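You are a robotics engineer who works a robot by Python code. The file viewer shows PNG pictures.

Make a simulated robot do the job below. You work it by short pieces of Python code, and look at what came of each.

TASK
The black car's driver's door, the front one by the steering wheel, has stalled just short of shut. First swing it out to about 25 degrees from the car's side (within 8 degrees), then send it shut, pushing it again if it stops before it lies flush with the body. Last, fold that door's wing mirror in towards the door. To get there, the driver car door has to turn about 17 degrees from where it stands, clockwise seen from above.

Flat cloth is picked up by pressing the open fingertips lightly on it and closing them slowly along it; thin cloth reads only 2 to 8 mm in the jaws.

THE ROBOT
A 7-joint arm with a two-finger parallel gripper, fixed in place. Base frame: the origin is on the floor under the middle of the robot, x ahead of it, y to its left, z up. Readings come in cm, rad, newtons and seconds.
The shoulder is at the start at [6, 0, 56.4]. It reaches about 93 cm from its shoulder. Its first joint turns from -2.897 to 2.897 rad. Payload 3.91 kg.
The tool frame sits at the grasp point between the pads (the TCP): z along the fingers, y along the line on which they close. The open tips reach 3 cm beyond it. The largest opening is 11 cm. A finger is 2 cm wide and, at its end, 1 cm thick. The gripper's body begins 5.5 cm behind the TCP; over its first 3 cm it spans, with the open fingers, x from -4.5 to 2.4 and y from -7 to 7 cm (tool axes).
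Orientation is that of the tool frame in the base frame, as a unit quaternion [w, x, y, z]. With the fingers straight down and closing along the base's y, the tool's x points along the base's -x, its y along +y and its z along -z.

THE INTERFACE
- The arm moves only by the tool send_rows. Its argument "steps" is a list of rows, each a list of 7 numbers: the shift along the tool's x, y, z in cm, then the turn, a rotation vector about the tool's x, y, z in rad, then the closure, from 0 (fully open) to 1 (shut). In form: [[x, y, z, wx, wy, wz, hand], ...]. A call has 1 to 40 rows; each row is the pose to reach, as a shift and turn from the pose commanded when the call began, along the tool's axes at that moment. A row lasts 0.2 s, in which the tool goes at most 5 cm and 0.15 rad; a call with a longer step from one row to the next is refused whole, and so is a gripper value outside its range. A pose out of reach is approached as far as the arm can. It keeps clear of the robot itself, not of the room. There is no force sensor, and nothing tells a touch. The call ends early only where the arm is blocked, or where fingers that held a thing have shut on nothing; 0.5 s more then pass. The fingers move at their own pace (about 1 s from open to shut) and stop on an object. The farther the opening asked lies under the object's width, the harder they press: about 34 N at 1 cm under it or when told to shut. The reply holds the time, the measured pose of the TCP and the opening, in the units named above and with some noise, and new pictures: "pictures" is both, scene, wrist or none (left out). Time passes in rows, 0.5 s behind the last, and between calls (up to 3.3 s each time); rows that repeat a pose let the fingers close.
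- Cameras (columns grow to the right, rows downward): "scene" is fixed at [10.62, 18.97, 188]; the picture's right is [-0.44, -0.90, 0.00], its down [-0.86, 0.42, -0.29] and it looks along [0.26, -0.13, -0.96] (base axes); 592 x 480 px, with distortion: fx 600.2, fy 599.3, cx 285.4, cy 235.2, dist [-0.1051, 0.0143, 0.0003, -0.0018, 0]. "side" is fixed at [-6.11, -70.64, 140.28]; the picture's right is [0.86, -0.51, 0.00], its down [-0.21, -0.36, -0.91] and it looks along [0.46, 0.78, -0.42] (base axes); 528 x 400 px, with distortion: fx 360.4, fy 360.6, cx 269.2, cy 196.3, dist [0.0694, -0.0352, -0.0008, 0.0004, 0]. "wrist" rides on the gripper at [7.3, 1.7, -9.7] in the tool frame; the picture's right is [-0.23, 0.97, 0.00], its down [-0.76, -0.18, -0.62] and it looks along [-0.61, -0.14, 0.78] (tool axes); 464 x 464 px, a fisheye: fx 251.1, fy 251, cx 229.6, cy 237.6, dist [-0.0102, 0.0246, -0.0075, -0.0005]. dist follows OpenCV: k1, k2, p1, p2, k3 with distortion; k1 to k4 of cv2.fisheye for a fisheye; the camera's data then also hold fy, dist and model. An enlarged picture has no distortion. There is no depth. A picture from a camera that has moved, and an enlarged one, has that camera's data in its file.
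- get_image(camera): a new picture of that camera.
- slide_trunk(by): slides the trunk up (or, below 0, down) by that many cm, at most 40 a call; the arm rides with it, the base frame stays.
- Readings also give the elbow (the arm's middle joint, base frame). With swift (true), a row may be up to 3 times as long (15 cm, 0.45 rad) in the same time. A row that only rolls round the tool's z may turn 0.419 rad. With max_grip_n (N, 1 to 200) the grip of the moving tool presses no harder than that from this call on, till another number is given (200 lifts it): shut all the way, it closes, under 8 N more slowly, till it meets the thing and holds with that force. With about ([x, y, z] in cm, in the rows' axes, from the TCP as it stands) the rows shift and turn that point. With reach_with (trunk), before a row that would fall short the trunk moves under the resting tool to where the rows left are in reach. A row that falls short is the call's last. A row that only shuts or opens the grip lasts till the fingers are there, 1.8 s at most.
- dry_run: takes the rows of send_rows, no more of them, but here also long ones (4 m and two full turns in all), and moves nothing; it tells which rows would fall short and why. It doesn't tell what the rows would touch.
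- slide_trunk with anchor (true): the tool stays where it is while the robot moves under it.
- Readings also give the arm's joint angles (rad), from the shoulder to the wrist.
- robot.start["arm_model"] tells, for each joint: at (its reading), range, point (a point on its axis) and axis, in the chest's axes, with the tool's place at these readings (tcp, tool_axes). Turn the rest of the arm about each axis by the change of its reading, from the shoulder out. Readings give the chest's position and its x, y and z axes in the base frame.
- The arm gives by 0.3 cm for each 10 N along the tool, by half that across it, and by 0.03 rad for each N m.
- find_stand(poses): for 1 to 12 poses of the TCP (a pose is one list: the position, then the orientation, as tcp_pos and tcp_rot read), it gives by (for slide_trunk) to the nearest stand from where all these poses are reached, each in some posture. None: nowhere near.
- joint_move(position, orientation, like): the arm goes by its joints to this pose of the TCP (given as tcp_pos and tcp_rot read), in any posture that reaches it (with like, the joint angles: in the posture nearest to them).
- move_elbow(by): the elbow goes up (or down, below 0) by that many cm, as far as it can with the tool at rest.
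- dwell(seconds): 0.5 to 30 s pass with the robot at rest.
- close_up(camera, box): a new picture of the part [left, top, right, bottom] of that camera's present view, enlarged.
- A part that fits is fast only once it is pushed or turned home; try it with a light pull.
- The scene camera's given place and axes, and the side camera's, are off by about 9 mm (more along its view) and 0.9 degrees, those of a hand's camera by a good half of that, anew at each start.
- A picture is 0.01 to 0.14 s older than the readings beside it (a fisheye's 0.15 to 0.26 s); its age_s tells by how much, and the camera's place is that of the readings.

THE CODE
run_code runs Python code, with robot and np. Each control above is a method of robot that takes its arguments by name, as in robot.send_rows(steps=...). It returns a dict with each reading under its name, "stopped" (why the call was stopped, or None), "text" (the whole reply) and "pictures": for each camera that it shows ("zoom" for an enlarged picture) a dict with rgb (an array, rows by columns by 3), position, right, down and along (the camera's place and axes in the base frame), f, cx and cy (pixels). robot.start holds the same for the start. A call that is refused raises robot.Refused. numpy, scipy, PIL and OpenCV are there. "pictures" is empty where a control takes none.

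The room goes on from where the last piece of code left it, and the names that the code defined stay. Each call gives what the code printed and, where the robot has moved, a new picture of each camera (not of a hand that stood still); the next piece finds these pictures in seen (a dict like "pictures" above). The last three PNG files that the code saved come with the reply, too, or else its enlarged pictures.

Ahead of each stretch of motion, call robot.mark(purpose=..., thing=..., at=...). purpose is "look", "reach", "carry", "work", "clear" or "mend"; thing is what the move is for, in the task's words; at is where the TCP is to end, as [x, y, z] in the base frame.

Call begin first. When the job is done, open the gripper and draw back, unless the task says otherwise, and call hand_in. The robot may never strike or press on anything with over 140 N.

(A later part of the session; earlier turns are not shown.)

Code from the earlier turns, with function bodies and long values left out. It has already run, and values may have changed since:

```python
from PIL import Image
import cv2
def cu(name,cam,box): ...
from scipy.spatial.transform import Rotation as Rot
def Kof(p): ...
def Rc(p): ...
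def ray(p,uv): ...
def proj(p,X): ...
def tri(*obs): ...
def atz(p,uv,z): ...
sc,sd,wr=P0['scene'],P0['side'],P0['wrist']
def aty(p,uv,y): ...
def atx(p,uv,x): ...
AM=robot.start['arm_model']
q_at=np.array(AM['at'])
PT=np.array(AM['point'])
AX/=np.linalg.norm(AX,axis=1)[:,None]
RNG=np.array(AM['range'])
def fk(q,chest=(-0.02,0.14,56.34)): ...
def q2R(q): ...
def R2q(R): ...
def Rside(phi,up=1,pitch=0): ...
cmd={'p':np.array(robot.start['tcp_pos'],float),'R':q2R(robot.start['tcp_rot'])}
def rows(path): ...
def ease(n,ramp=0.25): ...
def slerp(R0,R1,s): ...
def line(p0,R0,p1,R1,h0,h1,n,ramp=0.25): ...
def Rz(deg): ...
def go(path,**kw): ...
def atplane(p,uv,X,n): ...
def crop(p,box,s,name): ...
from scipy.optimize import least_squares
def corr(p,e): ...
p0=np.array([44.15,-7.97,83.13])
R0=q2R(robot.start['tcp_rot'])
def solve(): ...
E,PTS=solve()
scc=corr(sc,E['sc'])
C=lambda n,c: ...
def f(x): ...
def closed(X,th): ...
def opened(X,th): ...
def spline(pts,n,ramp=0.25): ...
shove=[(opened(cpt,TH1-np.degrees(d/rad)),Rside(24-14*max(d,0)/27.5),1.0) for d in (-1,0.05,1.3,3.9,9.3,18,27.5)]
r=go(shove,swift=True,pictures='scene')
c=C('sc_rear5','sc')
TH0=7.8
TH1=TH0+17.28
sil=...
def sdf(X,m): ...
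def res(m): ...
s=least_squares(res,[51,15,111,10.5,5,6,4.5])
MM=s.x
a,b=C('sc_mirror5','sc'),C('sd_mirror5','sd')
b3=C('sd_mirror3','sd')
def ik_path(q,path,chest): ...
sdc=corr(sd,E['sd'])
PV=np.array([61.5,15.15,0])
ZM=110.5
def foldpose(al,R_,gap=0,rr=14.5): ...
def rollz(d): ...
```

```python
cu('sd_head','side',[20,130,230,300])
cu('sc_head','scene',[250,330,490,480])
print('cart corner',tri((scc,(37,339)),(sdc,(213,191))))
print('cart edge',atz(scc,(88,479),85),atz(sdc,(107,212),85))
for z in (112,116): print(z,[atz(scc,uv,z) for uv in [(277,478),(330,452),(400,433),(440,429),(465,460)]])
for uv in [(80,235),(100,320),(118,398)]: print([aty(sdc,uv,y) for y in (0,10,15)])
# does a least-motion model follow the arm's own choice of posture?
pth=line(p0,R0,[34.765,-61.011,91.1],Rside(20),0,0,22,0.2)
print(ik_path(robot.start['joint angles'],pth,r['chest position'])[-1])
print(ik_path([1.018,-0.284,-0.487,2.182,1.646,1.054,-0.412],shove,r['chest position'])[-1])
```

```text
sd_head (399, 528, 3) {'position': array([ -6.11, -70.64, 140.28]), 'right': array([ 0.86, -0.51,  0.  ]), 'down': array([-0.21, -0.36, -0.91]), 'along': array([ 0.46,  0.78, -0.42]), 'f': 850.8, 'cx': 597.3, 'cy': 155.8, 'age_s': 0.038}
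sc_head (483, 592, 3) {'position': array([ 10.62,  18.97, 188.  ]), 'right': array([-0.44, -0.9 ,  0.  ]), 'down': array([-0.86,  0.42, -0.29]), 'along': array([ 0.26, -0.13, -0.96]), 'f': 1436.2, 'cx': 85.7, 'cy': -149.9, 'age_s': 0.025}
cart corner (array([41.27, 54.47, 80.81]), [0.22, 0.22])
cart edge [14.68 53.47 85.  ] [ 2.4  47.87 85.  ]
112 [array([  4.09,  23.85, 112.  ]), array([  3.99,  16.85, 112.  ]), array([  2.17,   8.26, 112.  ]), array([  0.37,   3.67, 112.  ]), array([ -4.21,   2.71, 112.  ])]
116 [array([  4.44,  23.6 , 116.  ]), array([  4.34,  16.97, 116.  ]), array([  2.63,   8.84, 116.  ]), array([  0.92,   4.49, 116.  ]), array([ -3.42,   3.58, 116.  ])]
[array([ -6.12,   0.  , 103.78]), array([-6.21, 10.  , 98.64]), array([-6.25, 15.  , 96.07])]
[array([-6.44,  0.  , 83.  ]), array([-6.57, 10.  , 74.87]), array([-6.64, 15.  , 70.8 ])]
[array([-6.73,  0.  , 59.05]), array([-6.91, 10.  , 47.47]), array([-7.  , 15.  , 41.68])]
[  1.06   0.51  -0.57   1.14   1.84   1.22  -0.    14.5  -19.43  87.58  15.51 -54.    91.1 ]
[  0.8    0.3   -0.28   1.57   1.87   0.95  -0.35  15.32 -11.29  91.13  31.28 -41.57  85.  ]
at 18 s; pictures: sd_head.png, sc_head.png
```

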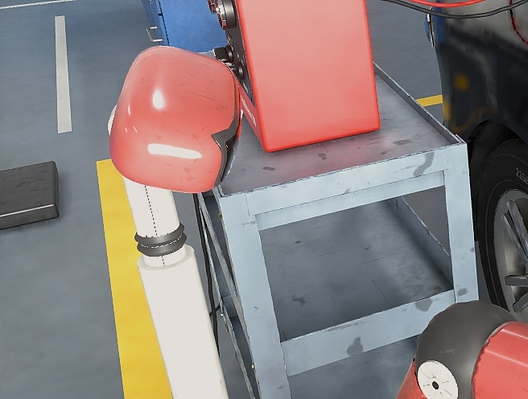

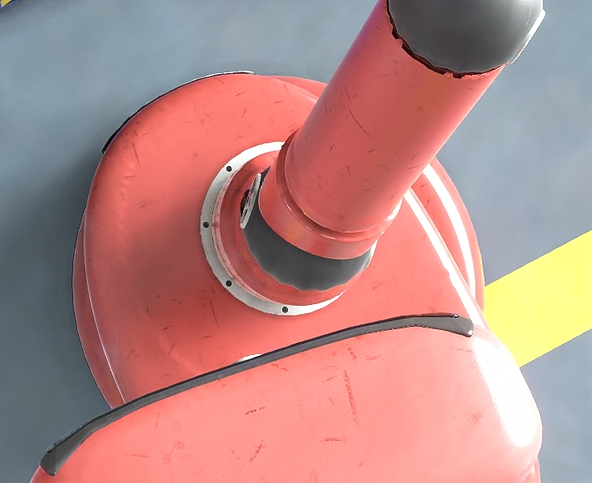

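```python
import time
CH=np.array([0,0,56.4]);TCP0=np.array(AM['tcp']);TA=np.array(AM['tool_axes']).T
KS=[np.array([[0,-a[2],a[1]],[a[2],0,-a[0]],[-a[1],a[0],0]]) for a in AX];KS2=[k@k for k in KS];I3=np.eye(3)
def fk2(q):
    R=I3;t=np.zeros(3);pts=np.zeros((7,3));ax=np.zeros((7,3));d=q-q_at;sn=np.sin(d);cs=1-np.cos(d)
    for i in range(7):
        pts[i]=R@PT[i]+t;ax[i]=R@AX[i];R=R@(I3+sn[i]*KS[i]+cs[i]*KS2[i]);t=pts[i]-R@PT[i]
    return R@TCP0+t+CH,R@TA,pts+CH,ax
def ikp(q,path):
    q=np.array(q,float);Q=[];PP=[]
    for p_,R_,h in path:
        for it in range(3):
            x,Rm_,pts,ax=fk2(q);D=R_@Rm_.T
            e=np.r_[(p_-x)/30,0.5*np.array([D[2,1]-D[1,2],D[0,2]-D[2,0],D[1,0]-D[0,1]])]
            J=np.vstack([np.cross(ax,x-pts).T/30,ax.T]);q=q+(0.5 if it==0 else 1)*J.T@np.linalg.solve(J@J.T+1e-4*np.eye(6),e)
        Q.append(q);PP.append(pts)
    return np.array(Q),np.array(PP)
HAND=np.array([[0,0,2,1.5],[0,0,-1,2],[0,0,-4,2.2],[-2.5,5.5,-7.5,2.5],[-2.5,-5.5,-7.5,2.5],[-2.5,0,-7.5,2.5],[.5,5.5,-7.5,2.5],[.5,-5.5,-7.5,2.5],[.5,0,-7.5,2.5],[0,0,-12,4.8],[8,1.7,-10.5,2.8]])
def spheres(pts,p_,R_):
    u=np.linspace(0,1,6)[:,None]
    S=[np.c_[pts[1]+(0.3+0.7*u)*(pts[3]-pts[1]),np.full(6,6.)],np.c_[pts[4]+u*(pts[5]-pts[4]),np.full(6,4.8)],np.c_[p_+HAND[:,:3]@R_.T,HAND[:,3]]]
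    return np.vstack(S)
def clear(path,PP,nmir):
    out=[]
    for i,((p_,R_,h),pts) in enumerate(zip(path,PP)):
        S=spheres(pts,p_,R_);X=S[:,:3];rr=S[:,3]
        pole=(np.hypot(X[:,0]+6.5,X[:,1]-15)-3-rr).min()
        head=(sdf(X,np.array([-2.3,15,110.5,6.7,12.5,7,3]))-rr).min()
        mir=(sdf(X,MM)-rr).min() if i<nmir else 99
        door=(60.3+np.clip(X[:,2]-91,0,30)*0.45-X[:,0]-rr).min()
        cart=(sdf(X,np.array([22,95,41,21,41,41,1]))-rr).min()
        out.append([pole,head,mir,door,cart])
    return np.array(out)
def plan(v,n=20):
    Rf=lambda phi: Rside(phi,1,v[0])@rollz(v[1])
    pre=foldpose(0,Rf(v[2]),3)
    B=np.array([cmd['p'],v[3:6],v[6:9],pre+[-v[9],v[10],-v[11]],pre]);t=np.linspace(0,1,200)[:,None]
    cur=sum(c*(1-t)**(4-k)*t**k*B[k] for k,c in enumerate([1,4,6,4,1]));d=np.r_[0,np.cumsum(np.linalg.norm(np.diff(cur,axis=0),axis=1))]
    ss=ease(n,0.18);pp=np.stack([np.interp(ss*d[-1],d,cur[:,k]) for k in range(3)],1)
    pB=[(x,Rside(10+(v[2]-10)*s_+v[12]*np.sin(np.pi*s_),1,v[0]*s_+v[13]*np.sin(np.pi*s_))@rollz(v[1]*s_),1.0) for x,s_ in zip(pp,ss)]
    fo=[(foldpose(al,Rf(v[2])),Rf(v[2]),1.0) for al in np.arange(0,81,16)]
    return pB,fo,d[-1]
qn=np.array(r['joint angles'])
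def cost(v,verbose=False):
    pB,fo,L=plan(v);Q,PP=ikp(qn,pB+fo);cl=clear(pB+fo,PP,len(pB)-2).min(0)
    dq=np.diff(np.vstack([qn,Q]),axis=0);jl=np.linalg.norm(dq,axis=1).sum()
    rot=sum(np.linalg.norm(a[1]-b[1])/1.414 for a,b in zip(pB[:-1],pB[1:]))
    lim=np.minimum(Q-RNG[:,0],RNG[:,1]-Q).min()
    c=L/30+0.5*jl+rot+np.maximum(0,np.array([6,7,4,6,7])-cl).sum()+5*max(0,0.3-lim)+5*max(0,np.abs(dq).max()-0.25)
    if verbose: print('L',L,'jl',jl,'rot',rot,'cl',cl,'lim',lim,'dq',np.abs(dq).max());print(np.c_[Q,PP[:,3],[a[0] for a in pB+fo]])
    return c
lo=np.array([-45,-90,22,35,-40,80,20,-10,80,0,0,0,-50,-40]);hi=np.array([20,30,40,55,10,125,55,45,130,20,15,20,50,40])
rng=np.random.default_rng(0);t0=time.time();best=[]
for v in ([-20,0,25,48,-20,88,35,20,95,8,6,5,0,0],[0,0,25,50,-20,85,46,30,85,4,8,12,0,0]):
    v=np.array(v,float);cb=cost(v);t0=time.time()
    while time.time()-t0<14:
        w_=np.clip(v+(hi-lo)*rng.normal(size=14)*rng.choice([.03,.08,.2])*(rng.random(14)<.4),lo,hi);c_=cost(w_)
        if c_<cb: v,cb=w_,c_
    best.append((cb,v));print(cb,v);cost(v,True)
```

```text
21.63904256547902 [-19.06  -4.61  23.08  45.52 -25.28 100.    20.    21.45  95.1    5.19   5.88   4.62   1.44  -2.  ]
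L 86.06666215654303 jl 4.517618695787437 rot 0.4153934956897181 cl [-6.85  4.24  3.97  5.55 20.71] lim 0.3239517839443389 dq 0.1879815223486676
[[  0.78   0.28  -0.3    1.58   1.87   0.95  -0.35  15.07 -10.69  91.34  51.28 -44.55  85.42]
 [  0.76   0.23  -0.3    1.63   1.88   0.92  -0.37  13.82  -9.12  92.08  50.71 -42.8   86.58]
 [  0.73   0.13  -0.29   1.71   1.89   0.87  -0.39  11.51  -6.52  93.07  49.63 -39.75  88.24]
 [  0.69  -0.01  -0.26   1.83   1.92   0.79  -0.44   7.9   -3.    93.89  47.97 -35.33  90.12]
 [  0.65  -0.15  -0.22   1.94   1.96   0.7   -0.49   3.93   0.38  94.    46.16 -30.67  91.67]
 [  0.63  -0.28  -0.16   2.04   2.02   0.6   -0.54  -0.05   3.52  93.41  44.34 -25.93  92.95]
 [  0.63  -0.42  -0.08   2.12   2.1    0.5   -0.59  -3.74   6.52  92.2   42.55 -21.14  94.02]
 [  0.64  -0.54   0.02   2.19   2.19   0.41  -0.62  -6.89   9.6   90.47  40.82 -16.29  94.97]
 [  0.67  -0.66   0.13   2.23   2.26   0.32  -0.62  -9.47  12.75  88.29  39.2  -11.38  95.81]
 [  0.69  -0.77   0.24   2.24   2.32   0.22  -0.6  -11.66  15.57  85.8   37.71  -6.43  96.61]
 [  0.69  -0.87   0.34   2.23   2.36   0.1   -0.56 -13.51  17.68  83.33  36.41  -1.42  97.4 ]
 [  0.69  -0.94   0.45   2.19   2.4   -0.03  -0.52 -14.86  19.13  81.25  35.36   3.64  98.21]
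 [  0.69  -0.98   0.55   2.12   2.44  -0.16  -0.48 -15.49  20.23  79.8   34.64   8.74  99.11]
 [  0.71  -1.     0.66   2.02   2.47  -0.28  -0.46 -15.23  21.31  79.06  34.38  13.86 100.16]
 [  0.77  -0.99   0.77   1.89   2.5   -0.4   -0.45 -13.88  22.56  79.07  34.83  18.89 101.5 ]
 [  0.86  -0.96   0.88   1.73   2.52  -0.51  -0.45 -11.14  23.94  79.86  36.39  23.52 103.33]
 [  0.99  -0.9    0.98   1.54   2.53  -0.58  -0.46  -6.92  24.99  81.41  39.46  26.63 105.81]
 [  1.09  -0.84   1.05   1.42   2.53  -0.6   -0.48  -3.46  25.11  82.79  42.34  26.98 107.91]
 [  1.15  -0.81   1.07   1.37   2.53  -0.59  -0.49  -1.71  24.82  83.62  43.95  26.19 109.14]
 [  1.16  -0.8    1.07   1.36   2.53  -0.58  -0.49  -1.26  24.67  83.88  44.39  25.76 109.52]
 [  1.12  -0.79   1.01   1.44   2.51  -0.51  -0.49  -2.13  24.01  84.22  44.39  22.76 109.52]
 [  1.04  -0.79   0.9    1.56   2.48  -0.42  -0.49  -4.08  22.87  84.55  43.18  18.44 109.52]
 [  1.01  -0.77   0.81   1.64   2.45  -0.31  -0.49  -4.54  21.9   85.15  43.27  13.9  109.52]
 [  1.05  -0.73   0.77   1.68   2.43  -0.21  -0.49  -3.4   21.17  86.07  44.68   9.55 109.52]
 [  1.14  -0.68   0.78   1.68   2.42  -0.11  -0.47  -0.73  20.66  87.14  47.31   5.78 109.52]
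 [  1.28  -0.64   0.84   1.65   2.42  -0.04  -0.45   2.68  20.2   87.98  50.47   3.02 109.52]]
13.729040063763243 [ -6.79 -12.84  24.88  49.51 -24.97  89.23  48.73  20.38  80.87   0.12   8.31  10.48  17.63  18.56]
L 86.49628549079611 jl 5.755774061468834 rot 0.955584807237577 cl [ 6.1   0.67  4.17  5.44 20.71] lim 0.3324153381924644 dq 0.2746448547875595
[[  0.77   0.28  -0.3    1.59   1.87   0.93  -0.36  15.02 -10.51  91.41  51.39 -44.41  85.14]
 [  0.73   0.21  -0.3    1.66   1.85   0.85  -0.37  13.63  -8.5   92.28  51.2  -42.25  85.49]
 [  0.67   0.1   -0.27   1.76   1.84   0.7   -0.38  11.1   -5.49  93.3   50.93 -38.63  85.88]
 [  0.59  -0.03  -0.22   1.87   1.82   0.48  -0.38   7.42  -2.08  93.97  50.59 -33.54  86.21]
 [  0.52  -0.15  -0.13   1.95   1.81   0.25  -0.35   3.99   0.45  94.    50.26 -28.3   86.41]
 [  0.28  -0.24  -0.17   2.     1.68  -0.03  -0.21   1.14   1.98  93.7   49.95 -23.05  86.56]
 [  0.06  -0.3   -0.18   2.03   1.79  -0.3   -0.29  -1.63  -0.12  93.29  49.63 -17.8   86.74]
 [  0.01  -0.32  -0.04   2.03   1.83  -0.51  -0.26  -2.35  -0.11  93.14  49.3  -12.56  86.98]
 [ -0.02  -0.31   0.09   2.01   1.87  -0.69  -0.23  -2.17   0.08  93.18  48.96  -7.32  87.34]
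 [ -0.06  -0.29   0.21   1.97   1.88  -0.86  -0.19  -1.32   0.3   93.35  48.58  -2.1   87.86]
 [ -0.09  -0.24   0.33   1.91   1.88  -1.02  -0.15   0.12   0.62  93.6   48.18   3.09  88.6 ]
 [ -0.13  -0.18   0.44   1.84   1.85  -1.17  -0.13   2.11   1.08  93.85  47.73   8.23  89.62]
 [ -0.18  -0.11   0.55   1.75   1.8   -1.32  -0.12   4.62   1.73  93.99  47.23  13.27  91.03]
 [ -0.23  -0.02   0.64   1.64   1.72  -1.46  -0.13   7.53   2.67  93.93  46.66  18.13  92.96]
 [ -0.31   0.08   0.72   1.51   1.61  -1.58  -0.18  10.52   4.03  93.55  46.02  22.6   95.63]
 [ -0.4    0.16   0.76   1.36   1.48  -1.67  -0.29  12.91   5.72  92.95  45.3   26.23  99.34]
 [ -0.47   0.21   0.77   1.21   1.37  -1.67  -0.42  13.91   6.92  92.54  44.65  27.92 104.06]
 [ -0.47   0.2    0.77   1.14   1.33  -1.62  -0.51  13.57   6.78  92.64  44.35  27.37 107.62]
 [ -0.44   0.17   0.77   1.13   1.33  -1.57  -0.54  12.9    6.18  92.88  44.3   26.35 109.56]
 [ -0.43   0.16   0.76   1.13   1.34  -1.55  -0.55  12.59   5.9   92.98  44.3   25.91 110.15]
 [ -0.33   0.06   0.73   1.22   1.44  -1.45  -0.52   9.85   3.98  93.64  44.3   22.91 110.15]
 [ -0.23  -0.1    0.65   1.35   1.59  -1.3   -0.5    4.73   2.03  93.98  43.1   18.53 110.15]
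 [ -0.18  -0.2    0.52   1.44   1.68  -1.15  -0.51   1.16   1.    93.74  43.24  13.94 110.15]
 [ -0.15  -0.25   0.4    1.49   1.73  -1.    -0.52  -0.25   0.48  93.54  44.72   9.57 110.15]
 [ -0.13  -0.24   0.3    1.49   1.75  -0.88  -0.53   0.33   0.36  93.64  47.4    5.83 110.15]
 [ -0.1   -0.19   0.24   1.46   1.75  -0.79  -0.53   2.21   0.46  93.87  50.57   3.13 110.15]]
at 18 s; pictures: none, as the robot has not moved
```

```python
print('head bottom',[aty(C('sd_head','sd'),(195,192),y) for y in (3,6)],'top',aty(C('sd_head','sd'),(160,47),25))
HEAD=np.array([-2.5,15,111.5,6.7,12.5,5.8,3])
def clear(path,PP,nmir):
    out=[]
    for i,((p_,R_,h),pts) in enumerate(zip(path,PP)):
        S=spheres(pts,p_,R_);X=S[:,:3];rr=S[:,3]
        out.append([(np.hypot(X[:,0]+6.5,X[:,1]-15)-3-rr).min(),(sdf(X,HEAD)-rr).min(),(sdf(X,MM)-rr).min() if i<nmir else 99,
         (60.3+np.clip(X[:,2]-91,0,30)*0.45-X[:,0]-rr).min(),(sdf(X,np.array([22,95,41,21,41,41,1]))-rr).min()])
    return np.array(out)
lo=np.array([-45,-90,22,35,-40,75,20,-10,70,0,0,0,-60,-60]);hi=np.array([20,30,55,55,10,125,55,45,130,20,15,20,50,60])
def opt(v,T):
    v=np.array(v,float);cb=cost(v);t0=time.time()
    while time.time()-t0<T:
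        w_=np.clip(v+(hi-lo)*rng.normal(size=14)*rng.choice([.02,.06,.15])*(rng.random(14)<.4),lo,hi);c_=cost(w_)
        if c_<cb: v,cb=w_,c_
    return cb,v
best=[]
for v in ([-10,0,40,50,-25,88,49,22,82,0,8,10,15,15],[0,-80,35,48,-20,86,46,25,84,3,8,10,-20,40],[-30,0,40,48,-20,90,46,25,88,3,8,8,-20,-30]):
    cb,v=opt(v,15);best.append((cb,v));print(cb,v);cost(v,True)
```

```text
199739813 jl 5.971883131523602 rot 1.4475056568684694 cl [ 7.65  6.59  4.07  5.4  17.78] lim 0.11695303423066061 dq 0.26723057073310397
[[  0.77   0.28  -0.3    1.59   1.87   0.93  -0.36  15.04 -10.5   91.41  51.43 -44.39  84.92]
 [  0.72   0.21  -0.3    1.67   1.85   0.83  -0.38  13.73  -8.49  92.26  51.38 -42.2   84.62]
 [  0.65   0.11  -0.27   1.78   1.83   0.67  -0.41  11.38  -5.57  93.25  51.35 -38.57  84.04]
 [  0.56  -0.01  -0.21   1.89   1.82   0.42  -0.43   8.11  -2.43  93.92  51.39 -33.49  83.18]
 [  0.48  -0.11  -0.12   1.97   1.78   0.16  -0.38   5.29  -0.28  94.05  51.45 -28.25  82.38]
 [  0.22  -0.18  -0.18   2.02   1.83  -0.11  -0.4    2.66  -0.78  93.91  51.49 -22.98  81.8 ]
 [  0.14  -0.21  -0.08   2.03   1.91  -0.37  -0.42   1.69   0.2   93.82  51.45 -17.69  81.53]
 [  0.08  -0.21   0.04   2.02   1.94  -0.59  -0.38   1.55   0.43  93.8   51.32 -12.4   81.62]
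 [  0.03  -0.2    0.16   1.98   1.96  -0.79  -0.34   2.12   0.62  93.86  51.09  -7.13  82.14]
 [ -0.03  -0.16   0.27   1.92   1.96  -0.98  -0.3    3.28   0.87  93.95  50.73  -1.93  83.11]
 [ -0.08  -0.11   0.37   1.85   1.94  -1.17  -0.27   4.97   1.25  94.02  50.26   3.15  84.54]
 [ -0.14  -0.05   0.47   1.76   1.89  -1.35  -0.26   7.13   1.85  93.99  49.66   8.05  86.45]
 [ -0.21   0.03   0.55   1.65   1.81  -1.52  -0.28   9.65   2.77  93.77  48.96  12.73  88.83]
 [ -0.3    0.12   0.61   1.53   1.68  -1.68  -0.33  12.28   4.17  93.28  48.15  17.12  91.69]
 [ -0.4    0.2    0.65   1.4    1.52  -1.81  -0.43  14.6    6.06  92.53  47.27  21.12  95.05]
 [ -0.5    0.28   0.65   1.27   1.34  -1.89  -0.57  16.23   8.28  91.65  46.33  24.58  98.95]
 [ -0.6    0.33   0.63   1.13   1.16  -1.89  -0.73  16.98  10.3   90.88  45.43  27.05 103.36]
 [ -0.65   0.34   0.61   1.05   1.05  -1.84  -0.84  16.98  11.01  90.66  44.93  27.64 106.93]
 [ -0.64   0.33   0.59   1.04   1.02  -1.8   -0.88  16.61  10.55  90.92  44.84  26.98 109.01]
 [ -0.63   0.31   0.59   1.05   1.01  -1.78  -0.89  16.39  10.17  91.1   44.86  26.54 109.6 ]
 [ -0.54   0.23   0.59   1.16   1.09  -1.73  -0.83  14.59   7.61  92.24  44.86  23.54 109.6 ]
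 [ -0.43   0.08   0.57   1.32   1.2   -1.65  -0.76  10.6    4.34  93.51  43.71  19.05 109.6 ]
 [ -0.34  -0.03   0.5    1.43   1.29  -1.52  -0.71   7.13   2.32  93.96  43.92  14.4  109.6 ]
 [ -0.28  -0.1    0.42   1.49   1.33  -1.39  -0.66   5.26   1.38  94.02  45.3   10.21 109.6 ]
 [ -0.23  -0.11   0.35   1.51   1.34  -1.28  -0.63   5.14   1.1   94.03  47.67   6.63 109.6 ]
 [ -0.19  -0.07   0.29   1.47   1.33  -1.18  -0.6    6.64   1.2   94.03  50.87   3.83 109.6 ]]
11.148226815186355 [ -1.91 -60.81  41.65  49.79  -4.53  75.    55.    36.15  70.     0.     4.53   9.15 -29.5   60.  ]
L 97.93340282510285 jl 7.467675088217978 rot 2.4827161048345987 cl [ 9.58  7.01  4.05  5.4  17.8 ] lim 0.14584203820922936 dq 0.3099349346849385
[[  0.77   0.29  -0.31   1.58   1.83   0.95  -0.34  15.14 -10.7   91.32  51.42 -44.32  84.8 ]
 [  0.74   0.24  -0.31   1.61   1.71   0.92  -0.29  14.19  -9.25  91.97  51.34 -41.91  84.22]
 [  0.68   0.16  -0.31   1.65   1.5    0.88  -0.19  12.63  -7.07  92.78  51.23 -37.88  83.28]
 [  0.6    0.08  -0.29   1.69   1.19   0.84  -0.02  10.56  -4.6   93.49  51.14 -32.23  82.05]
 [  0.52   0.01  -0.24   1.71   0.89   0.84   0.17   8.77  -2.75  93.85  51.11 -26.38  80.91]
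 [  0.45  -0.04  -0.16   1.73   0.63   0.86   0.36   7.4   -1.47  94.    51.11 -20.51  79.92]
 [  0.38  -0.08  -0.06   1.74   0.42   0.9    0.53   6.5   -0.58  94.05  51.13 -14.61  79.13]
 [  0.32  -0.1    0.04   1.74   0.27   0.94   0.69   5.98   0.06  94.06  51.16  -8.68  78.58]
 [  0.27  -0.1    0.15   1.74   0.15   0.97   0.85   5.76   0.54  94.05  51.16  -2.73  78.34]
 [  0.21  -0.1    0.26   1.72   0.04   0.98   1.02   5.78   0.95  94.04  51.11   3.22  78.51]
 [  0.15  -0.09   0.38   1.69  -0.09   0.99   1.21   6.07   1.31  94.03  50.96   9.13  79.23]
 [  0.1   -0.06   0.5    1.64  -0.27   1.01   1.44   6.8    1.68  94.01  50.66  14.88  80.71]
 [  0.02  -0.01   0.63   1.55  -0.51   1.09   1.7    8.33   2.12  93.92  50.12  20.24  83.23]
 [ -0.09   0.07   0.74   1.42  -0.79   1.26   1.91  10.96   2.97  93.6   49.28  24.7   87.04]
 [ -0.26   0.18   0.8    1.25  -1.09   1.5    2.    14.09   4.93  92.82  48.14  27.67  92.05]
 [ -0.46   0.28   0.79   1.05  -1.4    1.72   1.95  16.32   8.1   91.67  46.86  28.91  97.71]
 [ -0.64   0.37   0.71   0.86  -1.71   1.84   1.78  17.21  11.52  90.42  45.69  28.67 103.36]
 [ -0.74   0.41   0.63   0.73  -1.91   1.86   1.63  17.46  13.66  89.52  45.02  27.75 107.33]
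 [ -0.79   0.44   0.58   0.66  -2.01   1.84   1.54  17.64  14.66  89.03  44.78  26.9  109.65]
 [ -0.8    0.44   0.56   0.64  -2.04   1.83   1.51  17.73  14.92  88.87  44.76  26.55 110.4 ]
 [ -0.67   0.33   0.59   0.82  -1.94   1.82   1.59  16.48  10.96  90.83  44.76  23.55 110.4 ]
 [ -0.5    0.17   0.6    1.03  -1.79   1.76   1.67  13.04   6.34  92.82  43.63  19.05 110.4 ]
 [ -0.37   0.05   0.56   1.16  -1.65   1.63   1.71   9.65   3.55  93.7   43.87  14.41 110.4 ]
 [ -0.28  -0.03   0.48   1.23  -1.56   1.48   1.72   7.63   2.26  93.95  45.44  10.08 110.4 ]
 [ -0.22  -0.04   0.41   1.25  -1.51   1.36   1.72   7.36   1.82  93.98  47.65   6.67 110.4 ]
 [ -0.17  -0.01   0.36   1.22  -1.49   1.27   1.71   8.66   1.78  93.91  50.68   3.93 110.4 ]]
13.678653428613432 [-45.    30.    47.62  42.08 -40.    84.21  55.     3.75  81.19   0.     8.39   7.69   1.46 -19.88]
L 83.00668503318089 jl 5.756530661531833 rot 1.0648615291202783 cl [ 9.54  7.08  4.01  5.95 14.19] lim -1.0839764953076165 dq 0.24907485062758772
[[  0.78   0.29  -0.3    1.6    1.9    0.96  -0.38  15.01 -10.77  91.34  50.88 -44.73  84.95]
 [  0.78   0.23  -0.29   1.71   1.99   0.97  -0.47  13.7   -9.29  92.07  49.63 -43.06  84.78]
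 [  0.74   0.14  -0.27   1.87   2.15   0.97  -0.63  11.81  -6.92  92.96  48.6  -39.73  84.59]
 [  0.68   0.05  -0.23   2.05   2.39   1.    -0.83   9.59  -4.21  93.65  48.06 -34.86  84.52]
 [  0.62  -0.02  -0.17   2.19   2.63   1.05  -1.03   7.79  -2.2   93.95  47.94 -29.81  84.64]
 [  0.54  -0.07  -0.09   2.3    2.87   1.13  -1.21   6.53  -0.84  94.04  48.01 -24.78  84.94]
 [  0.47  -0.1    0.01   2.37   3.09   1.24  -1.36   5.85  -0.01  94.06  48.15 -19.75  85.41]
 [  0.39  -0.11   0.11   2.4    3.29   1.35  -1.5    5.74   0.45  94.05  48.31 -14.75  86.06]
 [  0.3   -0.09   0.21   2.39   3.46   1.45  -1.62   6.15   0.7   94.05  48.46  -9.77  86.88]
 [  0.23  -0.07   0.31   2.36   3.6    1.56  -1.74   6.98   0.88  94.03  48.56  -4.83  87.88]
 [  0.15  -0.04   0.4    2.3    3.7    1.65  -1.86   8.14   1.09  93.98  48.6    0.08  89.08]
 [  0.08   0.01   0.48   2.23   3.77   1.73  -1.99   9.58   1.4   93.85  48.57   4.92  90.5 ]
 [  0.     0.06   0.54   2.13   3.81   1.79  -2.12  11.26   1.89  93.63  48.43   9.68  92.16]
 [ -0.07   0.12   0.6    2.01   3.82   1.85  -2.26  13.13   2.61  93.27  48.17  14.33  94.11]
 [ -0.15   0.18   0.65   1.87   3.81   1.89  -2.4   15.08   3.66  92.74  47.77  18.8   96.43]
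 [ -0.24   0.25   0.68   1.72   3.77   1.91  -2.55  16.92   5.11  92.05  47.19  22.95  99.23]
 [ -0.33   0.3    0.69   1.54   3.73   1.9   -2.7   18.24   6.77  91.33  46.43  26.28 102.72]
 [ -0.38   0.32   0.69   1.42   3.71   1.86  -2.79  18.49   7.58  91.07  45.8   27.31 105.95]
 [ -0.37   0.31   0.69   1.38   3.71   1.82  -2.81  18.05   7.34  91.28  45.58  26.56 107.87]
 [ -0.37   0.3    0.69   1.38   3.72   1.81  -2.81  17.82   7.13  91.4   45.57  26.08 108.38]
 [ -0.28   0.22   0.69   1.46   3.78   1.78  -2.74  15.81   5.37  92.33  45.57  23.08 108.38]
 [ -0.18   0.09   0.67   1.6    3.87   1.72  -2.63  11.7    3.42  93.45  44.36  18.9  108.38]
 [ -0.1   -0.01   0.62   1.69   3.94   1.63  -2.52   8.28   2.38  93.91  44.37  14.47 108.38]
 [ -0.03  -0.06   0.55   1.74   3.95   1.53  -2.42   6.65   1.93  94.    45.66  10.18 108.38]
 [  0.02  -0.05   0.48   1.73   3.92   1.45  -2.34   7.16   1.67  94.    48.15   6.4  108.38]
 [  0.06  -0.01   0.44   1.69   3.88   1.4   -2.28   9.12   1.36  93.9   51.22   3.55 108.38]]
at 18 s; pictures: none, as the robot has not moved
```

```python
lo=np.array([-8,-90,30,45,-30,81,42,10,77,0,3,6,-35,30]);hi=np.array([5,-60,38,51,5,90,51,35,95,6,10,14,0,48])
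cb,v=opt([-3,-70,34,50,-15,83,50,28,80,.5,5,10,-20,42],12);print(cb,v);cost(v,True)
pB,fo,L=plan(v,26)
print(robot.dry_run(steps=rows(pB+fo))['text'])
print(max(np.linalg.norm(a[0]-b[0]) for a,b in zip(pB[:-1],pB[1:])),max(Rot.from_matrix(a[1].T@b[1]).magnitude() for a,b in zip(pB[:-1],pB[1:])))
```

```text
12.350972507405592 [  5.   -60.8   38.    51.     5.    81.26  51.    31.35  77.     0.     4.36   9.95 -17.5   47.99]
L 93.55885301286172 jl 8.593713411372075 rot 2.00117021726927 cl [ 6.53  6.16  4.    5.38 18.84] lim 0.08567213656519779 dq 0.32989675515219974
[[  0.77   0.28  -0.31   1.58   1.84   0.94  -0.34  15.12 -10.64  91.35  51.45 -44.34  84.94]
 [  0.74   0.23  -0.31   1.62   1.74   0.9   -0.3   14.06  -9.02  92.05  51.43 -41.97  84.76]
 [  0.68   0.15  -0.3    1.66   1.55   0.82  -0.21  12.22  -6.61  92.94  51.39 -38.03  84.46]
 [  0.59   0.05  -0.27   1.71   1.25   0.74  -0.02   9.68  -3.87  93.67  51.34 -32.52  84.03]
 [  0.52  -0.04  -0.21   1.73   0.92   0.71   0.23   7.4   -1.87  93.98  51.28 -26.85  83.6 ]
 [  0.47  -0.1   -0.12   1.74   0.63   0.72   0.47   5.67  -0.46  94.05  51.21 -21.17  83.21]
 [  0.44  -0.14  -0.     1.75   0.4    0.77   0.69   4.49   0.59  94.03  51.11 -15.49  82.88]
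 [  0.42  -0.17   0.12   1.74   0.23   0.83   0.87   3.72   1.41  93.96  50.99  -9.81  82.65]
 [  0.39  -0.18   0.25   1.74   0.09   0.87   1.03   3.25   2.04  93.9   50.83  -4.12  82.57]
 [  0.37  -0.19   0.38   1.72  -0.03   0.91   1.19   3.08   2.54  93.86  50.6    1.56  82.72]
 [  0.35  -0.18   0.53   1.69  -0.17   0.95   1.38   3.28   2.93  93.85  50.29   7.22  83.2 ]
 [  0.34  -0.15   0.7    1.64  -0.34   1.     1.58   4.09   3.15  93.88  49.86  12.8   84.19]
 [  0.31  -0.07   0.89   1.55  -0.58   1.12   1.81   6.1    2.96  93.94  49.25  18.17  85.96]
 [  0.2    0.08   1.08   1.41  -0.91   1.35   2.01  10.61   2.33  93.69  48.4   22.94  88.9 ]
 [ -0.06   0.24   1.12   1.23  -1.24   1.64   2.06  16.1    4.    92.43  47.33  26.44  93.21]
 [ -0.33   0.34   1.05   1.01  -1.53   1.84   1.94  18.29   7.73  91.11  46.2   28.14  98.49]
 [ -0.57   0.41   0.93   0.78  -1.81   1.92   1.72  18.61  11.62  89.88  45.27  28.23 103.93]
 [ -0.72   0.47   0.83   0.6   -2.01   1.91   1.53  18.39  14.46  88.84  44.8   27.51 107.78]
 [ -0.8    0.5    0.77   0.47  -2.12   1.87   1.41  18.22  16.37  87.98  44.66  26.77 110.03]
 [ -0.83   0.52   0.74   0.41  -2.15   1.85   1.37  18.17  17.21  87.55  44.64  26.47 110.76]
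 [ -0.61   0.39   0.82   0.68  -2.01   1.86   1.48  17.75  11.69  90.17  44.64  23.47 110.76]
 [ -0.35   0.21   0.89   0.92  -1.79   1.81   1.58  14.53   6.22  92.52  43.49  19.   110.76]
 [ -0.11   0.06   0.86   1.06  -1.57   1.65   1.62  10.37   3.35  93.64  43.7   14.35 110.76]
 [  0.03  -0.03   0.77   1.14  -1.4    1.47   1.61   7.55   2.52  93.94  45.27   9.97 110.76]
 [  0.09  -0.04   0.69   1.15  -1.33   1.34   1.59   7.38   2.21  93.96  47.64   6.47 110.76]
 [  0.13  -0.     0.65   1.12  -1.31   1.26   1.57   9.03   1.83  93.88  50.67   3.76 110.76]]
every row is in reach
4.3838136834662915 0.12906100478748134
at 18 s; pictures: scene, wrist, side
```

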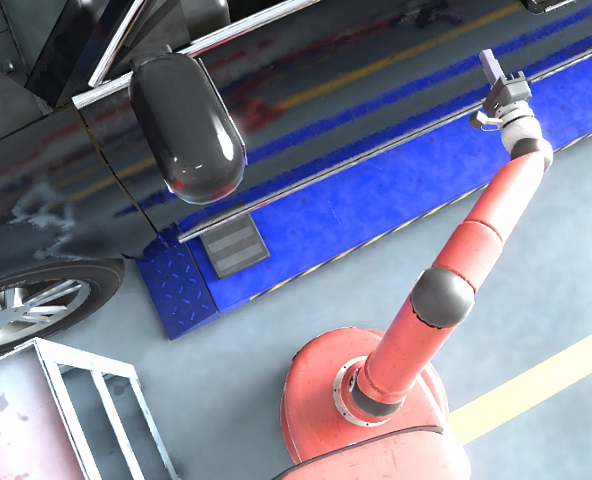

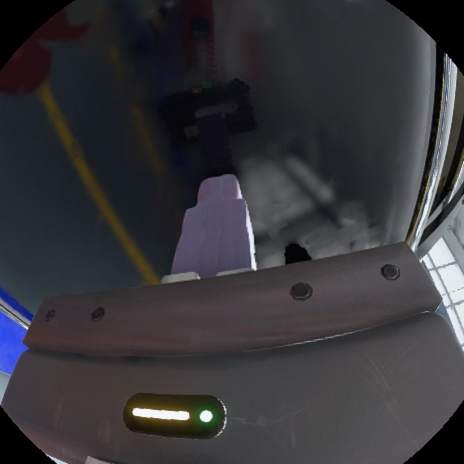

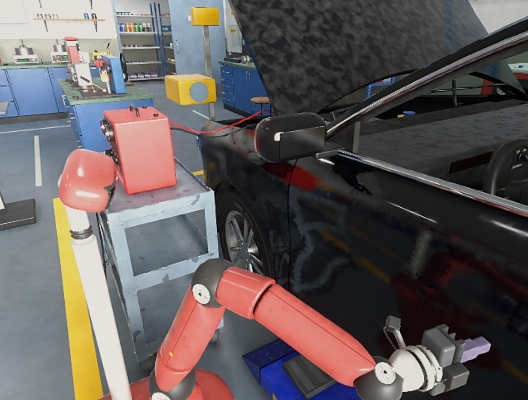

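```python
p_=cu('sc_trim','scene',[380,20,592,180]);c=C('sc_trim','sc')
im=p_['rgb'].astype(np.float32)
from scipy.ndimage import map_coordinates
xs=np.arange(58,64,0.02);out=[]
for y in list(np.arange(-30,-67,-3.))+list(np.arange(-88,-104,-2.)):
    uv=proj(c,np.c_[xs,np.full_like(xs,y),np.full_like(xs,34)])
    d=map_coordinates(im[...,2]-im[...,0],[uv[:,1],uv[:,0]],order=1)
    i=np.argmax(d<0.55*np.median(d[:50]));out.append((y,xs[i]))
out=np.array(out);print(out.T)
k=np.polyfit(out[:13,0],out[:13,1],1);print('door slope deg',np.degrees(k[0]),'step to rear door cm',(out[13:,1]-np.polyval(k,out[13:,0])).mean())
v=np.array([-5,-70,36,50,-2,79,52,33,74,0,4.5,9.5,-25,53.]);cost(v,True)
pB,fo,L=plan(v,26)
print(max(np.linalg.norm(a[0]-b[0]) for a,b in zip(pB[:-1],pB[1:])),max(Rot.from_matrix(a[1].T@b[1]).magnitude() for a,b in zip(pB[:-1],pB[1:])))
```

```text
sc_trim (483, 592, 3) {'position': array([ 10.62,  18.97, 188.  ]), 'right': array([-0.44, -0.9 ,  0.  ]), 'down': array([-0.86,  0.42, -0.29]), 'along': array([ 0.26, -0.13, -0.96]), 'f': 1570.3, 'cx': -248.8, 'cy': 609.0, 'age_s': 0.025}
[[ -30.    -33.    -36.    -39.    -42.    -45.    -48.    -51.    -54.    -57.    -60.    -63.    -66.    -88.    -90.    -92.    -94.    -96.    -98.
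  -100.   -102.  ]
 [  58.     59.44   61.16   61.14   61.12   61.08   61.08   61.08   61.06   61.04   61.04   58.     59.26   61.38   61.38   61.36   61.38   61.38   61.4
    61.38   61.4 ]]
door slope deg 0.056666155562431264 step to rear door cm 1.0828296703298488
L 94.34009980115948 jl 8.080740826599772 rot 2.3344466903682943 cl [ 5.52  4.26  4.12  5.4  18.64] lim 0.1553439667939993 dq 0.5129850696078949
[[  0.77   0.29  -0.31   1.58   1.84   0.95  -0.34  15.14 -10.69  91.32  51.43 -44.33  84.89]
 [  0.74   0.24  -0.31   1.61   1.73   0.92  -0.31  14.16  -9.22  91.98  51.36 -41.97  84.56]
 [  0.69   0.16  -0.3    1.66   1.54   0.87  -0.23  12.5   -6.99  92.82  51.25 -38.02  84.02]
 [  0.61   0.07  -0.28   1.7    1.26   0.82  -0.08  10.22  -4.4   93.56  51.12 -32.5   83.28]
 [  0.54  -0.01  -0.23   1.73   0.98   0.8    0.09   8.1   -2.41  93.92  51.   -26.8   82.58]
 [  0.48  -0.08  -0.15   1.75   0.73   0.81   0.26   6.34  -0.95  94.04  50.9  -21.1   81.95]
 [  0.43  -0.12  -0.05   1.76   0.52   0.83   0.42   4.97   0.14  94.05  50.79 -15.39  81.44]
 [  0.39  -0.16   0.06   1.78   0.36   0.85   0.57   3.93   0.99  93.99  50.68  -9.66  81.09]
 [  0.36  -0.18   0.18   1.78   0.23   0.86   0.72   3.15   1.69  93.91  50.54  -3.93  80.95]
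 [  0.33  -0.2    0.31   1.78   0.12   0.86   0.87   2.59   2.3   93.84  50.35   1.8   81.12]
 [  0.32  -0.2    0.46   1.77  -0.02   0.86   1.05   2.28   2.9   93.77  50.08   7.5   81.7 ]
 [  0.33  -0.2    0.63   1.73  -0.2    0.86   1.27   2.38   3.52  93.72  49.7   13.1   82.87]
 [  0.37  -0.17   0.85   1.66  -0.44   0.92   1.52   3.19   4.03  93.74  49.14  18.43  84.9 ]
 [  0.41  -0.07   1.13   1.54  -0.77   1.09   1.78   5.62   3.78  93.86  48.36  23.1   88.09]
 [  0.24   0.2    1.39   1.39  -1.28   1.49   1.96  13.98   1.65  93.15  47.35  26.5   92.56]
 [ -0.11   0.29   1.24   1.21  -1.57   1.72   1.87  17.33   4.89  91.95  46.25  28.16  97.92]
 [ -0.34   0.34   1.11   1.05  -1.84   1.83   1.69  18.12   7.88  91.14  45.28  28.2  103.39]
 [ -0.45   0.37   1.03   0.95  -2.02   1.85   1.55  18.21   9.47  90.7   44.76  27.42 107.26]
 [ -0.49   0.37   0.98   0.9   -2.11   1.84   1.46  18.22  10.09  90.52  44.6   26.64 109.51]
 [ -0.5    0.38   0.96   0.89  -2.14   1.83   1.43  18.23  10.22  90.48  44.58  26.31 110.24]
 [ -0.33   0.28   1.     1.01  -2.02   1.79   1.49  16.54   7.04  91.83  44.58  23.31 110.24]
 [ -0.07   0.1    1.03   1.18  -1.79   1.66   1.57  11.53   3.64  93.46  43.44  18.84 110.24]
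 [  0.13  -0.08   0.93   1.3   -1.55   1.42   1.61   5.51   3.05  93.93  43.66  14.22 110.24]
 [  0.19  -0.16   0.78   1.36  -1.44   1.24   1.61   3.16   3.16  93.82  45.18   9.92 110.24]
 [  0.21  -0.16   0.69   1.37  -1.41   1.12   1.6    3.46   2.93  93.86  47.56   6.39 110.24]
 [  0.24  -0.11   0.65   1.34  -1.42   1.05   1.6    5.36   2.42  93.97  50.61   3.68 110.24]]
4.420408419917036 0.15424474317941228
at 18 s; pictures: sc_trim.png
```

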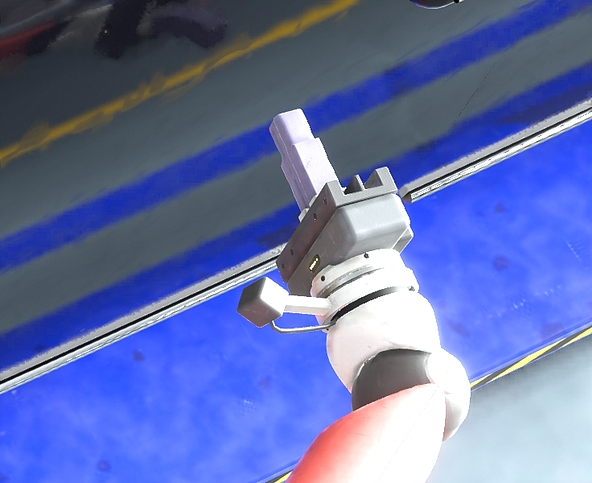

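```python
def strip(c,y0=-25,y1=-112,name=None):
    ys=np.arange(y0,y1,-0.1);xs=np.arange(66,58,-0.025)
    Y,X=np.meshgrid(ys,xs);uv=proj(c,np.c_[X.ravel(),Y.ravel(),np.full(X.size,34.)]).reshape(X.shape+(2,)).astype(np.float32)
    o=cv2.remap(c['rgb'],uv[...,0],uv[...,1],cv2.INTER_CUBIC)
    o[int((66-61.38)/0.025),::4]=(255,0,0)
    return o
def edge(c,ys):
    im=c['rgb'].astype(np.float32);xs=np.arange(59.8,64,0.02);out=[]
    for y in ys:
        uv=proj(c,np.c_[xs,np.full_like(xs,y),np.full_like(xs,34)])
        d=map_coordinates(im[...,2]-im[...,0],[uv[:,1],uv[:,0]],order=1)
        out.append((y,xs[np.argmax(d<0.55*np.median(d[:25]))]))
    return np.array(out).T
cu('sc_trimF','scene',[170,120,400,260])
print(edge(C('sc_trimF','sc'),np.arange(24,-30,-4.)))
print(edge(C('sc_rear5','sc'),np.r_[np.arange(-42,-64,-3.),np.arange(-88,-110,-3.)]))
Image.fromarray(np.vstack([strip(C('sc_rear5','sc')),strip(C('sc_rear5b','sc')),strip(C('sc_trimF','sc'),30,-57)])).save('strip.png')
```

```text
sc_trimF (483, 592, 3) {'position': array([ 10.62,  18.97, 188.  ]), 'right': array([-0.44, -0.9 ,  0.  ]), 'down': array([-0.86,  0.42, -0.29]), 'along': array([ 0.26, -0.13, -0.96]), 'f': 1532.8, 'cx': 296.5, 'cy': 358.0, 'age_s': 0.025}
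[[ 24.    20.    16.    12.     8.     4.     0.    -4.    -8.   -12.   -16.   -20.   -24.   -28.  ]
 [ 61.6   61.72  61.64  61.62  61.58  61.44  61.4   61.36  61.34  61.32  61.28  61.26  61.22  61.2 ]]
[[ -42.    -45.    -48.    -51.    -54.    -57.    -60.    -63.    -88.    -91.    -94.    -97.   -100.   -103.   -106.   -109.  ]
 [  61.1    61.08   61.08   61.08   61.06   61.04   61.02   59.8    61.36   61.4    61.38   61.38   61.4    61.4    61.42   59.8 ]]
at 18 s; pictures: sc_trimF.png, strip.png
```

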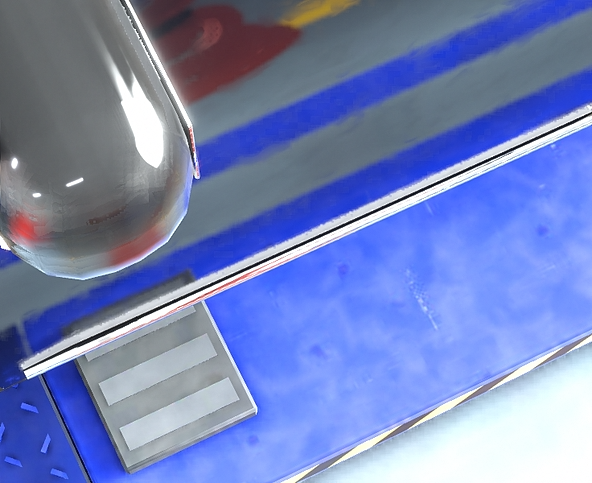

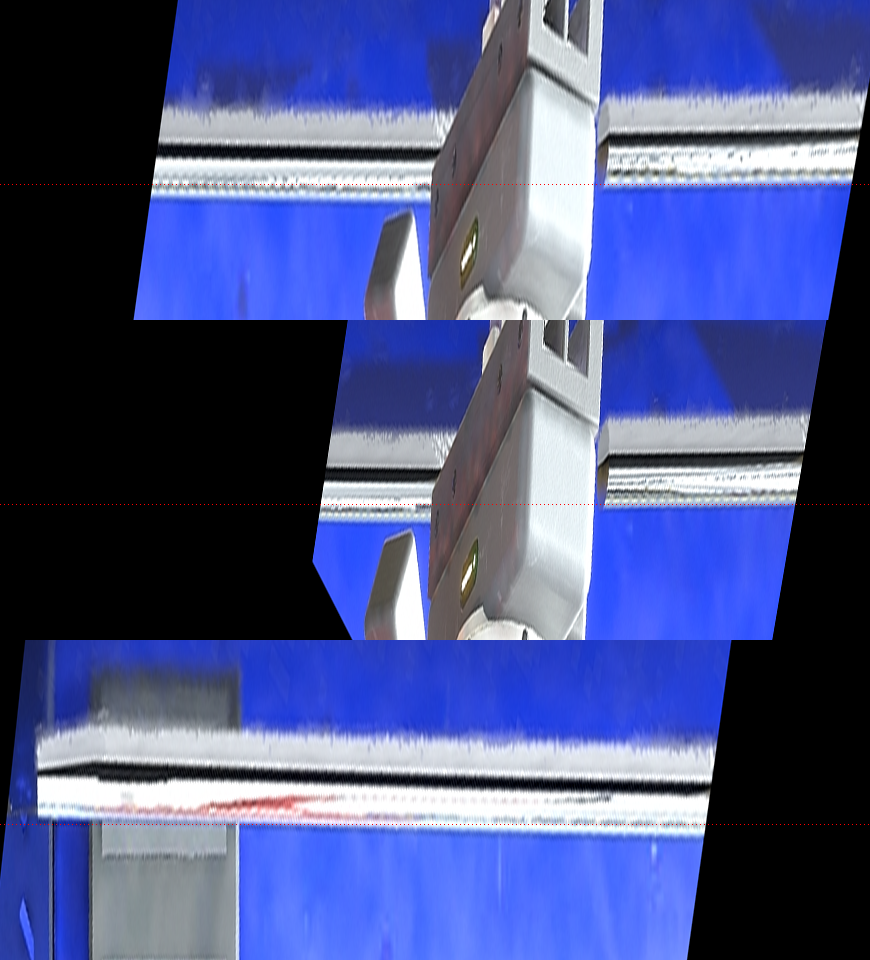

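```python
pc=cmd['p'].copy();Rp=cmd['R'].copy()
press=[(np.array([x,pc[1]-0.2*(x-pc[0])/7,85]),Rp,1.0) for x in (52.2,53.5,54.8,55.8,56.6,57.3,57.9,58.3)]
robot.mark(purpose='work',thing="driver's door",at=press[-1][0].tolist())
r=go(press)
cu('sc_rear6','scene',[480,0,592,160])
print(edge(C('sc_rear6','sc'),np.arange(-42,-110,-3.)))
Image.fromarray(np.vstack([strip(C('sc_rear5','sc')),strip(C('sc_rear6','sc'))])).save('strip.png')
```

```text
clock: 19.9
tcp_pos: [56.69, -45.25, 84.88]
tcp_rot: [0.537, 0.542, 0.461, 0.453]
grip_width: 0.01
joint angles: [0.74, 0.396, -0.281, 1.424, 1.859, 0.88, -0.295]
elbow: [18.36, -12.9, 89.3]
joints allow a turn about the tool's z of: [3.316, -2.793]
trunk travel left (down, up): [-11.9, 7.1]
chest position: [-0.12, 0.07, 56.4]
chest axes: [[1.0, -0.0009, 0.0021], [0.0009, 1.0, 0.0], [-0.0021, 0.0, 1.0]]
cmd [ 58.3  -45.32  85.  ] err [-1.61  0.07 -0.12] [ 0.01  0.01 -0.  ]
sc_rear6 (483, 592, 3) {'position': array([ 10.62,  18.97, 188.  ]), 'right': array([-0.44, -0.9 ,  0.  ]), 'down': array([-0.86,  0.42, -0.29]), 'along': array([ 0.26, -0.13, -0.96]), 'f': 1694.6, 'cx': -323.5, 'cy': 698.2, 'age_s': 0.052}
[[ -42.    -45.    -48.    -51.    -54.    -57.    -60.    -63.    -66.    -69.    -72.    -75.    -78.    -81.    -84.    -87.    -90.    -93.    -96.
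   -99.   -102.   -105.   -108.  ]
 [  61.34   61.36   61.38   61.36   61.34   61.34   61.34   61.34   61.16   59.8    60.34   59.98   59.8    61.3    63.08   61.38   61.38   61.38   61.38
    61.4    61.42   61.42   61.44]]
at 20 s; pictures: scene, wrist, side, sc_rear6.png, strip.png
```

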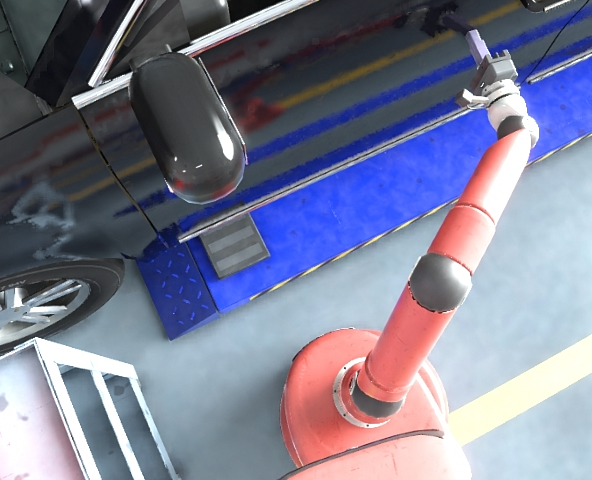

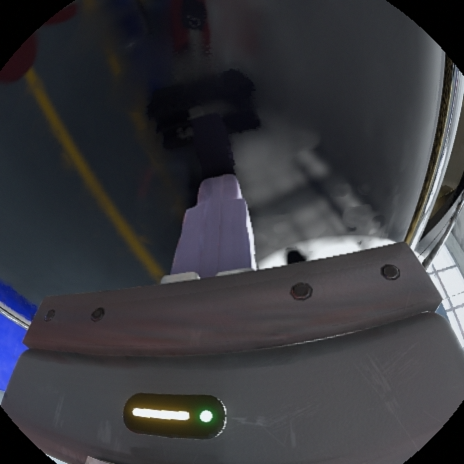

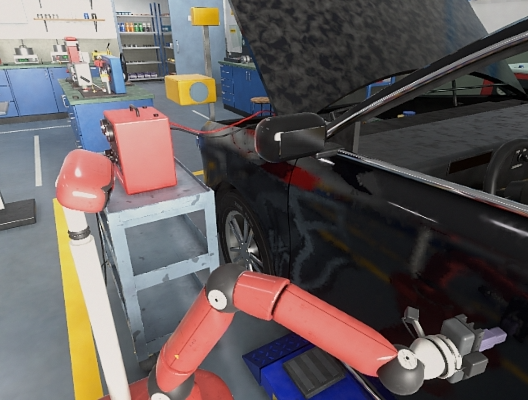

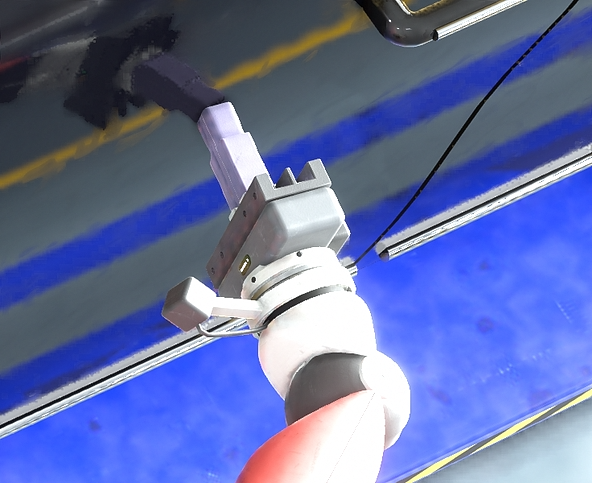

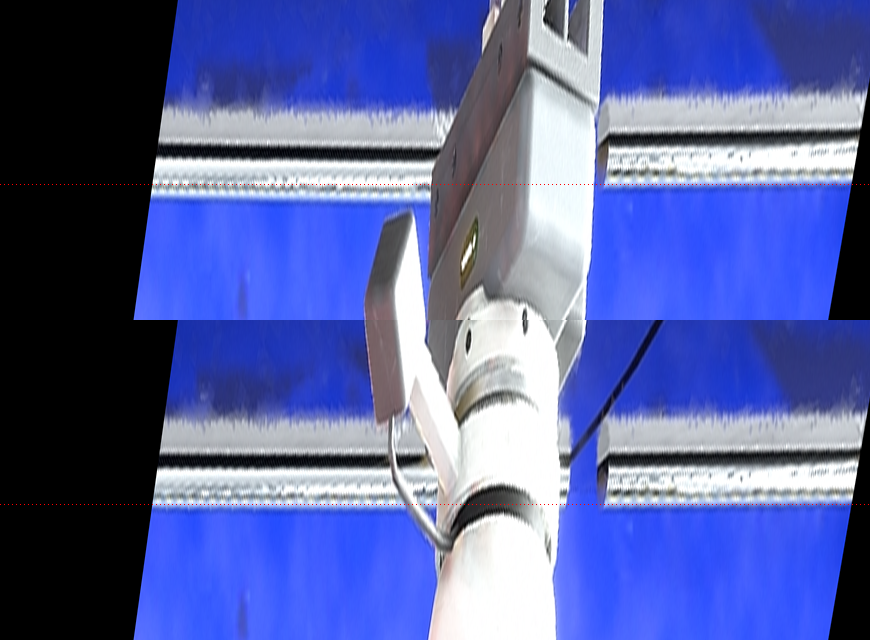

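```python
back=[(np.array(x),Rp,1.0) for x in ([57.6,-45.3,85],[56.4,-45.25,85],[54.6,-44.9,85],[52.8,-44,84.9],[51.8,-43,84.8])]
robot.mark(purpose='clear',thing="driver's door",at=back[-1][0].tolist())
r=go(back)
cu('sc_rear7','scene',[480,0,592,160])
print(edge(C('sc_rear7','sc'),np.arange(-42,-110,-3.)))
Image.fromarray(np.vstack([strip(C('sc_rear5','sc')),strip(C('sc_rear7','sc'))])).save('strip.png')
```

```text
clock: 22.0
tcp_pos: [51.48, -43.21, 84.83]
tcp_rot: [0.541, 0.541, 0.455, 0.456]
grip_width: 0.01
joint angles: [0.764, 0.26, -0.293, 1.627, 1.885, 0.937, -0.384]
elbow: [14.67, -9.89, 91.76]
joints allow a turn about the tool's z of: [3.316, -2.618]
trunk travel left (down, up): [-11.9, 7.1]
chest position: [-0.02, 0.04, 56.5]
chest axes: [[1.0, 0.0, -0.0011], [0.0, 1.0, 0.0008], [0.0011, -0.0008, 1.0]]
cmd [ 51.8 -43.   84.8] err [-0.32 -0.21  0.03] [-0.  0.  0.]
sc_rear7 (483, 592, 3) {'position': array([ 10.62,  18.97, 188.  ]), 'right': array([-0.44, -0.9 ,  0.  ]), 'down': array([-0.86,  0.42, -0.29]), 'along': array([ 0.26, -0.13, -0.96]), 'f': 1694.6, 'cx': -323.5, 'cy': 698.2, 'age_s': 0.045}
[[ -42.    -45.    -48.    -51.    -54.    -57.    -60.    -63.    -66.    -69.    -72.    -75.    -78.    -81.    -84.    -87.    -90.    -93.    -96.
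   -99.   -102.   -105.   -108.  ]
 [  61.36   61.36   61.38   61.36   61.34   61.34   59.8    59.8    59.8    59.8    59.8    60.4    59.8    61.34   63.1    61.38   61.38   61.38   61.38
    61.42   61.44   61.44   61.44]]
at 22 s; pictures: scene, wrist, side, sc_rear7.png, strip.png
```

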